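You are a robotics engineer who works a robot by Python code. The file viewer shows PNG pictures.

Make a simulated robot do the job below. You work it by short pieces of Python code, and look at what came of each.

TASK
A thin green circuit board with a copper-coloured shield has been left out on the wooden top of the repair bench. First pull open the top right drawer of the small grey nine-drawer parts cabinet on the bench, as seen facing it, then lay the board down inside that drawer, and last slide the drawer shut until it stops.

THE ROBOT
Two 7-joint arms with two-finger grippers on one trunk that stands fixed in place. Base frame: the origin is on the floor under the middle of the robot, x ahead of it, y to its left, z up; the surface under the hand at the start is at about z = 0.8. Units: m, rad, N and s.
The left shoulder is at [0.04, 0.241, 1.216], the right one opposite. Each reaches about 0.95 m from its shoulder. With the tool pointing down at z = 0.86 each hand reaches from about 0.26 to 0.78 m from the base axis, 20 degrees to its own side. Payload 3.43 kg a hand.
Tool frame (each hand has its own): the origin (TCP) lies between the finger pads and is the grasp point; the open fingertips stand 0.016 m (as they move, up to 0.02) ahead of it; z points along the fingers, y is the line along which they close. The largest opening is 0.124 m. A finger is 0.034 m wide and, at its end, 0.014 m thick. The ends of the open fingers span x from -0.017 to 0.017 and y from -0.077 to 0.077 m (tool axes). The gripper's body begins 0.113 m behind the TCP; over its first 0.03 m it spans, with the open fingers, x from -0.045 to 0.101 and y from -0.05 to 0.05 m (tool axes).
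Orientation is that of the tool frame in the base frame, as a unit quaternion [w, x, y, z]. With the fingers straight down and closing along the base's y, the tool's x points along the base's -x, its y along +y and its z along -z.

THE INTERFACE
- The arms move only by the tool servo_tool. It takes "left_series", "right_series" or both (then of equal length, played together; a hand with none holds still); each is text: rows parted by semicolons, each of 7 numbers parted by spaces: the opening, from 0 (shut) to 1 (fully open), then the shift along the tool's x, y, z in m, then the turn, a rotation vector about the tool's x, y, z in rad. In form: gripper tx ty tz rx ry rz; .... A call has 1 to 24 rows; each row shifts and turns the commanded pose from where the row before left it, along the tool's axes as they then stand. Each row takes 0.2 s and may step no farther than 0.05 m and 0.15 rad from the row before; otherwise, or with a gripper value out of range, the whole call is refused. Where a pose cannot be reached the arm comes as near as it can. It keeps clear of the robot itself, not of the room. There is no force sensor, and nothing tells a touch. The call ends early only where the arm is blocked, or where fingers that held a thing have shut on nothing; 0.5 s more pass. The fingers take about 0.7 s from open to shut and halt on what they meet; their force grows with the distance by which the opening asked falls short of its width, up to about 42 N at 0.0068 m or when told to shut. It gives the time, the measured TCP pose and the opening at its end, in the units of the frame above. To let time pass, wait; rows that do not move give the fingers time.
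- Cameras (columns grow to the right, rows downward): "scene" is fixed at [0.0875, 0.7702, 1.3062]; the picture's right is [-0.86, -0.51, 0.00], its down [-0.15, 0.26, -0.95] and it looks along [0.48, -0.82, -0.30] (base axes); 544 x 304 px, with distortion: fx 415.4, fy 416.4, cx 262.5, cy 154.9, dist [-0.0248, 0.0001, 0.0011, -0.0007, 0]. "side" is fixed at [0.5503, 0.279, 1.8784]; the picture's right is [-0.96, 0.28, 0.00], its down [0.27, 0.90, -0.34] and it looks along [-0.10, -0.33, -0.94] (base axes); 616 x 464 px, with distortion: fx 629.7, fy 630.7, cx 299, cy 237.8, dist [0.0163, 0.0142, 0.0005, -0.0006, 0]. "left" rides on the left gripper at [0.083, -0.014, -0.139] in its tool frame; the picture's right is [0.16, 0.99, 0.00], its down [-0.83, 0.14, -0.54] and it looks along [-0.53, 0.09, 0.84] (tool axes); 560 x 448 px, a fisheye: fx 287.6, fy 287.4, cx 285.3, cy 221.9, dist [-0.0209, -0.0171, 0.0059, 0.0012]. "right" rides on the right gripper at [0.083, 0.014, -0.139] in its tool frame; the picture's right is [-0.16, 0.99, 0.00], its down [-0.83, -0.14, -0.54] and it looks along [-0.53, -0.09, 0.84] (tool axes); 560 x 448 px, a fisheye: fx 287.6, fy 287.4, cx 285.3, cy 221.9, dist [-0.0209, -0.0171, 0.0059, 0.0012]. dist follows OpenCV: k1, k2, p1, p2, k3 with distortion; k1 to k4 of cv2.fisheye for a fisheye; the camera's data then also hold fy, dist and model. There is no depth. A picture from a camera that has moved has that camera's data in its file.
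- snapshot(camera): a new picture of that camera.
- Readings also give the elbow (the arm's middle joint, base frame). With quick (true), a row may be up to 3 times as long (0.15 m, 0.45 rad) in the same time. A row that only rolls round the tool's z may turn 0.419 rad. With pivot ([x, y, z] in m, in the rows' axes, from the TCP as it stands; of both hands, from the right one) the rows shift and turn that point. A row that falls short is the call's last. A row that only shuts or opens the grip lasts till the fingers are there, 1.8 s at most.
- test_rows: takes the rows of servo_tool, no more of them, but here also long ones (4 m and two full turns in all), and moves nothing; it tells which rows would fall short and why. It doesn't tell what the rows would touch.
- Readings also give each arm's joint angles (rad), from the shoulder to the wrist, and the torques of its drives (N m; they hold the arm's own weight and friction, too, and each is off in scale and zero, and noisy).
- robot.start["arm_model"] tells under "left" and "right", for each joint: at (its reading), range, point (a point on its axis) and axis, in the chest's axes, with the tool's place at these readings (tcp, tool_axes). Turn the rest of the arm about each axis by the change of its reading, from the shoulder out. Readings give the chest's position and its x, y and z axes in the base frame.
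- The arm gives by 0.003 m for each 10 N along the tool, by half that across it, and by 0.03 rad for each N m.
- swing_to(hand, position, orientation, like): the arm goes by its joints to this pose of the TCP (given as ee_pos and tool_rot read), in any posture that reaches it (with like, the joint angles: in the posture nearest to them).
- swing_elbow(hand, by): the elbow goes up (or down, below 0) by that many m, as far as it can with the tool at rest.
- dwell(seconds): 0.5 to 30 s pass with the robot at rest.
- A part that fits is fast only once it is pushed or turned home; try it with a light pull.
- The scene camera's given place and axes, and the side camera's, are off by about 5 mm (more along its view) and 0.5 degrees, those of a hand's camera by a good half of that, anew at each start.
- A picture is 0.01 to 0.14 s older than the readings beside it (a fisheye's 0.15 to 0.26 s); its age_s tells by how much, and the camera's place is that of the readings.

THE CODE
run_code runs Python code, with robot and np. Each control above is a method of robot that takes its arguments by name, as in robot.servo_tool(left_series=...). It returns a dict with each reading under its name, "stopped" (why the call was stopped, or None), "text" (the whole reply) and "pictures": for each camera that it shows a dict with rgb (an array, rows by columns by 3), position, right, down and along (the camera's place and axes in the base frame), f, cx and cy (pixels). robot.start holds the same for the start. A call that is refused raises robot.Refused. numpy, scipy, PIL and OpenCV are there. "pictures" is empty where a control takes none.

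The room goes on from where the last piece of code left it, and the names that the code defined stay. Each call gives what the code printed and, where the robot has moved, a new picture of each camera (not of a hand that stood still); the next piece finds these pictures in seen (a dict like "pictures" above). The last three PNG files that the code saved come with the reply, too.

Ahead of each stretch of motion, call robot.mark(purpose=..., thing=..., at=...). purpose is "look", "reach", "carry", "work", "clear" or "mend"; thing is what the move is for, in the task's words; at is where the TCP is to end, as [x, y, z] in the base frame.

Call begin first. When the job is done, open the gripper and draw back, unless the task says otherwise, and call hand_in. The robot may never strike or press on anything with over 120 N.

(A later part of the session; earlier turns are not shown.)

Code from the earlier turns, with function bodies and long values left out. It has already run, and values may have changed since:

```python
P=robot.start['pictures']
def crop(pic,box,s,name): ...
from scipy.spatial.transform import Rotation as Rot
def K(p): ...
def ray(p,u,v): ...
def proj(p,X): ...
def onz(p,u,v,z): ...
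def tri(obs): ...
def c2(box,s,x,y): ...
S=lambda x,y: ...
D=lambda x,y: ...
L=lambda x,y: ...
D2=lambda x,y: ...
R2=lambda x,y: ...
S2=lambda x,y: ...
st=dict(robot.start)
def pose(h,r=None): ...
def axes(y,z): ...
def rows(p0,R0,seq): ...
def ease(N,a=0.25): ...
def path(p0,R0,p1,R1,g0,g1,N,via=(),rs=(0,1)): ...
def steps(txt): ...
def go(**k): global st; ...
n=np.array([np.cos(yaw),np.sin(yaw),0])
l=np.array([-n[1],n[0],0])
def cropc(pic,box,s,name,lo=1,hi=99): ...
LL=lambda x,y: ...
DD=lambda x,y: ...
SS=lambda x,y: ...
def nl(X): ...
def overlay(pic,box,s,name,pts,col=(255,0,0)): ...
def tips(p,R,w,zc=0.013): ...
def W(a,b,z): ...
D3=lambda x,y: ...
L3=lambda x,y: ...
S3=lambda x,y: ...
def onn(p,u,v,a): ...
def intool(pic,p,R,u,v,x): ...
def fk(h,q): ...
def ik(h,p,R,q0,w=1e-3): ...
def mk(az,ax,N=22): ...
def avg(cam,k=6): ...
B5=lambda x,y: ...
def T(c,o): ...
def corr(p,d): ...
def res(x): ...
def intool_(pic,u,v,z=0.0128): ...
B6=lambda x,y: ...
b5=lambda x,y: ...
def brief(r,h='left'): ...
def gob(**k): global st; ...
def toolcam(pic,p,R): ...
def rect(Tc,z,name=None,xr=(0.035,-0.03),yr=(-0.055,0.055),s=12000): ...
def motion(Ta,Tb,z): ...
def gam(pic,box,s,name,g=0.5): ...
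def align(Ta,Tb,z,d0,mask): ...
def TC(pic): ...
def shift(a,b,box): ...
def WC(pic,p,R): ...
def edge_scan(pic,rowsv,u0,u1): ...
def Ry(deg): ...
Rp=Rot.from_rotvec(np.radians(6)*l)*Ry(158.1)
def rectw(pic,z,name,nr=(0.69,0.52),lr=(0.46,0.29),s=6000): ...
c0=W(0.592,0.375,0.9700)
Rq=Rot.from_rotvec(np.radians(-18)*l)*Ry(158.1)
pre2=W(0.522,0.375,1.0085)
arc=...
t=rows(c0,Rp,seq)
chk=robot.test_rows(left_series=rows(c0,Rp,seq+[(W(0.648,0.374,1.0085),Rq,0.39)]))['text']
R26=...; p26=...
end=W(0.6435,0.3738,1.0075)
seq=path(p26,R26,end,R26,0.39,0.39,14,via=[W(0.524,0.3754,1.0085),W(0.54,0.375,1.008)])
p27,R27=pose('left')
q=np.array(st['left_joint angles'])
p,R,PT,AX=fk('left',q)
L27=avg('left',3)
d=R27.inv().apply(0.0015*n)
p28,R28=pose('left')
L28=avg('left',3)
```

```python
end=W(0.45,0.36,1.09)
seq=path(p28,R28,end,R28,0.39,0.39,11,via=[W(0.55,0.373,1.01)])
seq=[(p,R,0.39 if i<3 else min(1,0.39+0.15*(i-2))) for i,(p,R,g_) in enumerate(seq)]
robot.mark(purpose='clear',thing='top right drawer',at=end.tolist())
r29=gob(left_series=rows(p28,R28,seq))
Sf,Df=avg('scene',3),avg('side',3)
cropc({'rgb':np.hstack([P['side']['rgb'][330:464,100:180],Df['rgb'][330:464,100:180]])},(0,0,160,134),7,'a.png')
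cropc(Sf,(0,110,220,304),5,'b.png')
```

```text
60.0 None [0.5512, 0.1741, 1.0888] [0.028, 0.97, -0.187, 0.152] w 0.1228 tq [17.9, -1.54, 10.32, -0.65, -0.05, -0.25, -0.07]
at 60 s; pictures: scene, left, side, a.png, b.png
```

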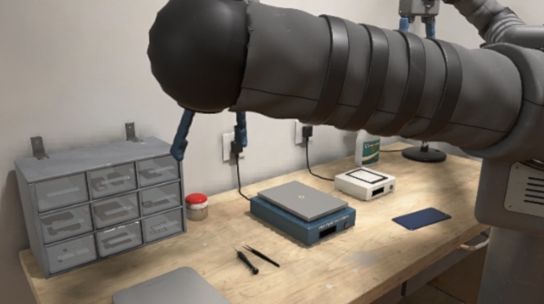

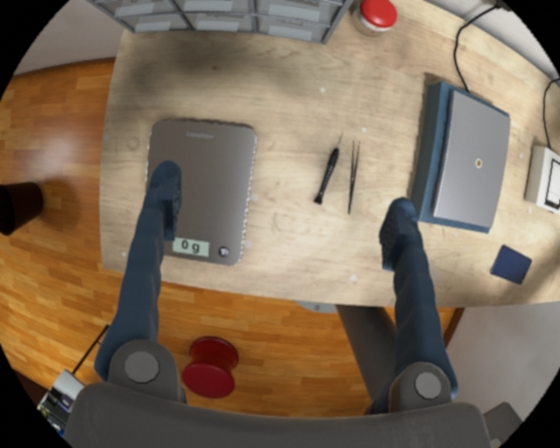

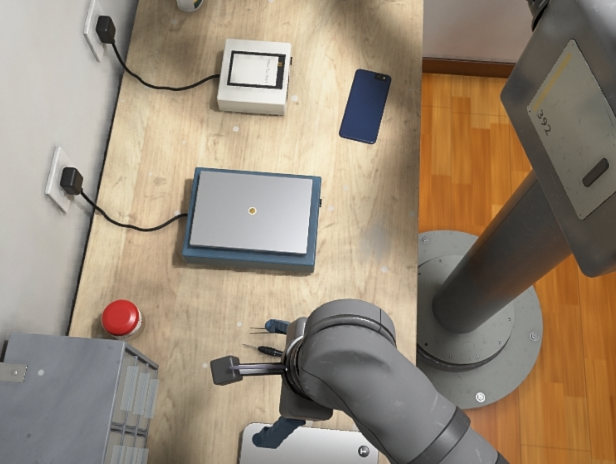

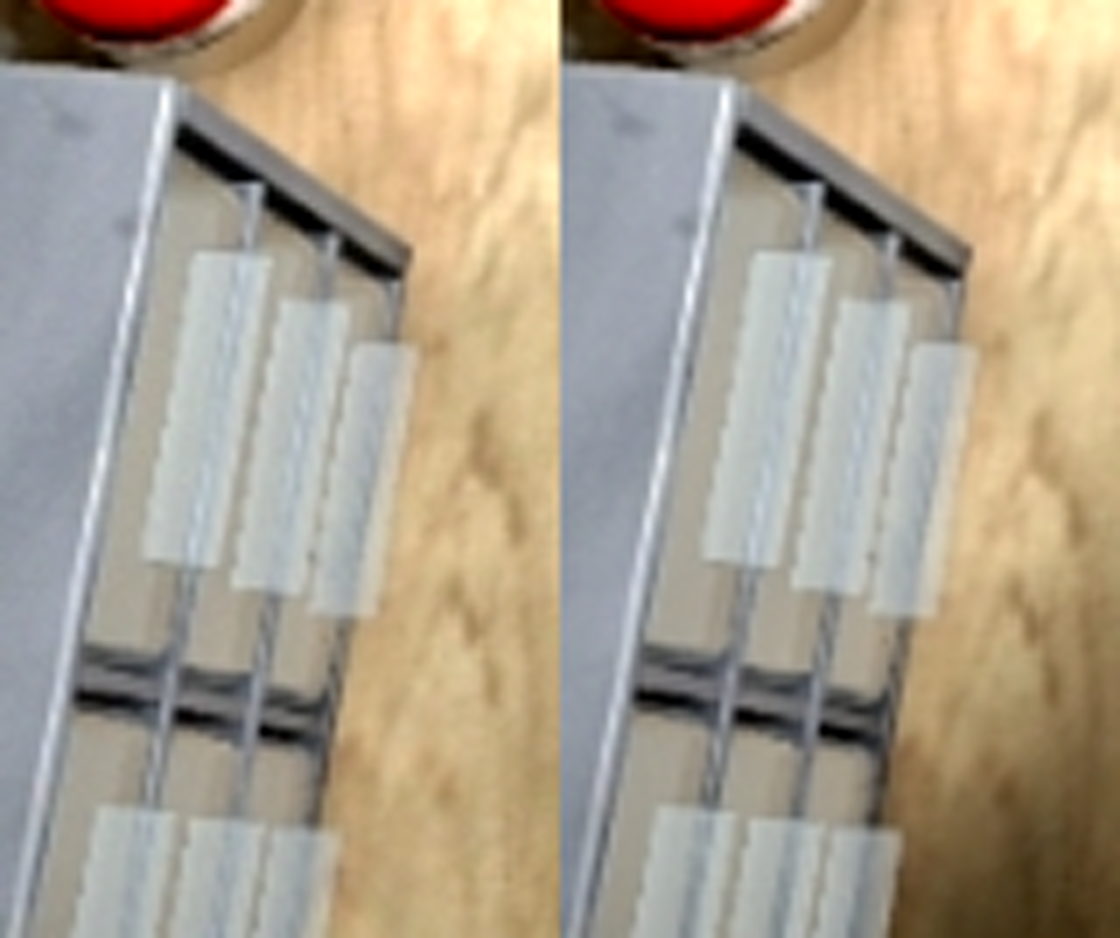

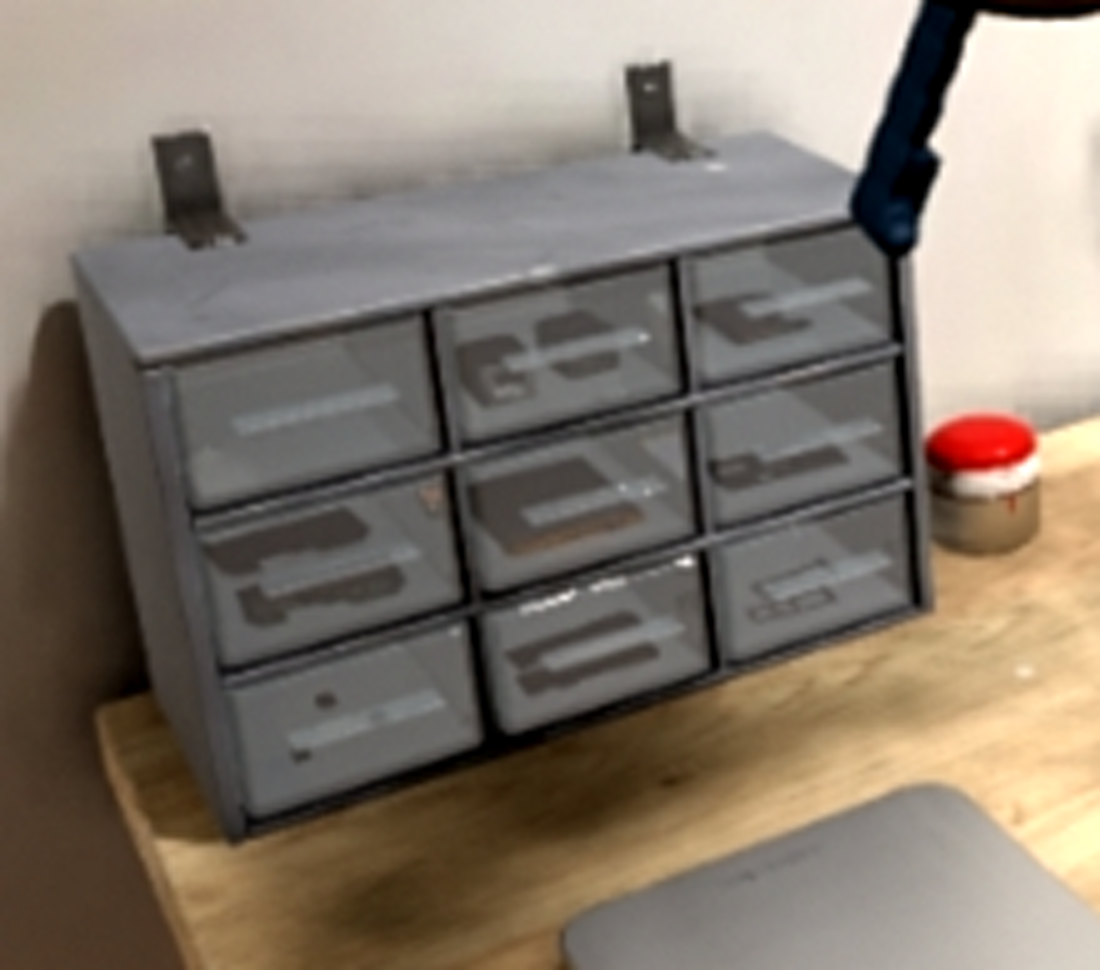

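Request:
hand_in()

```text
Handed in.
```

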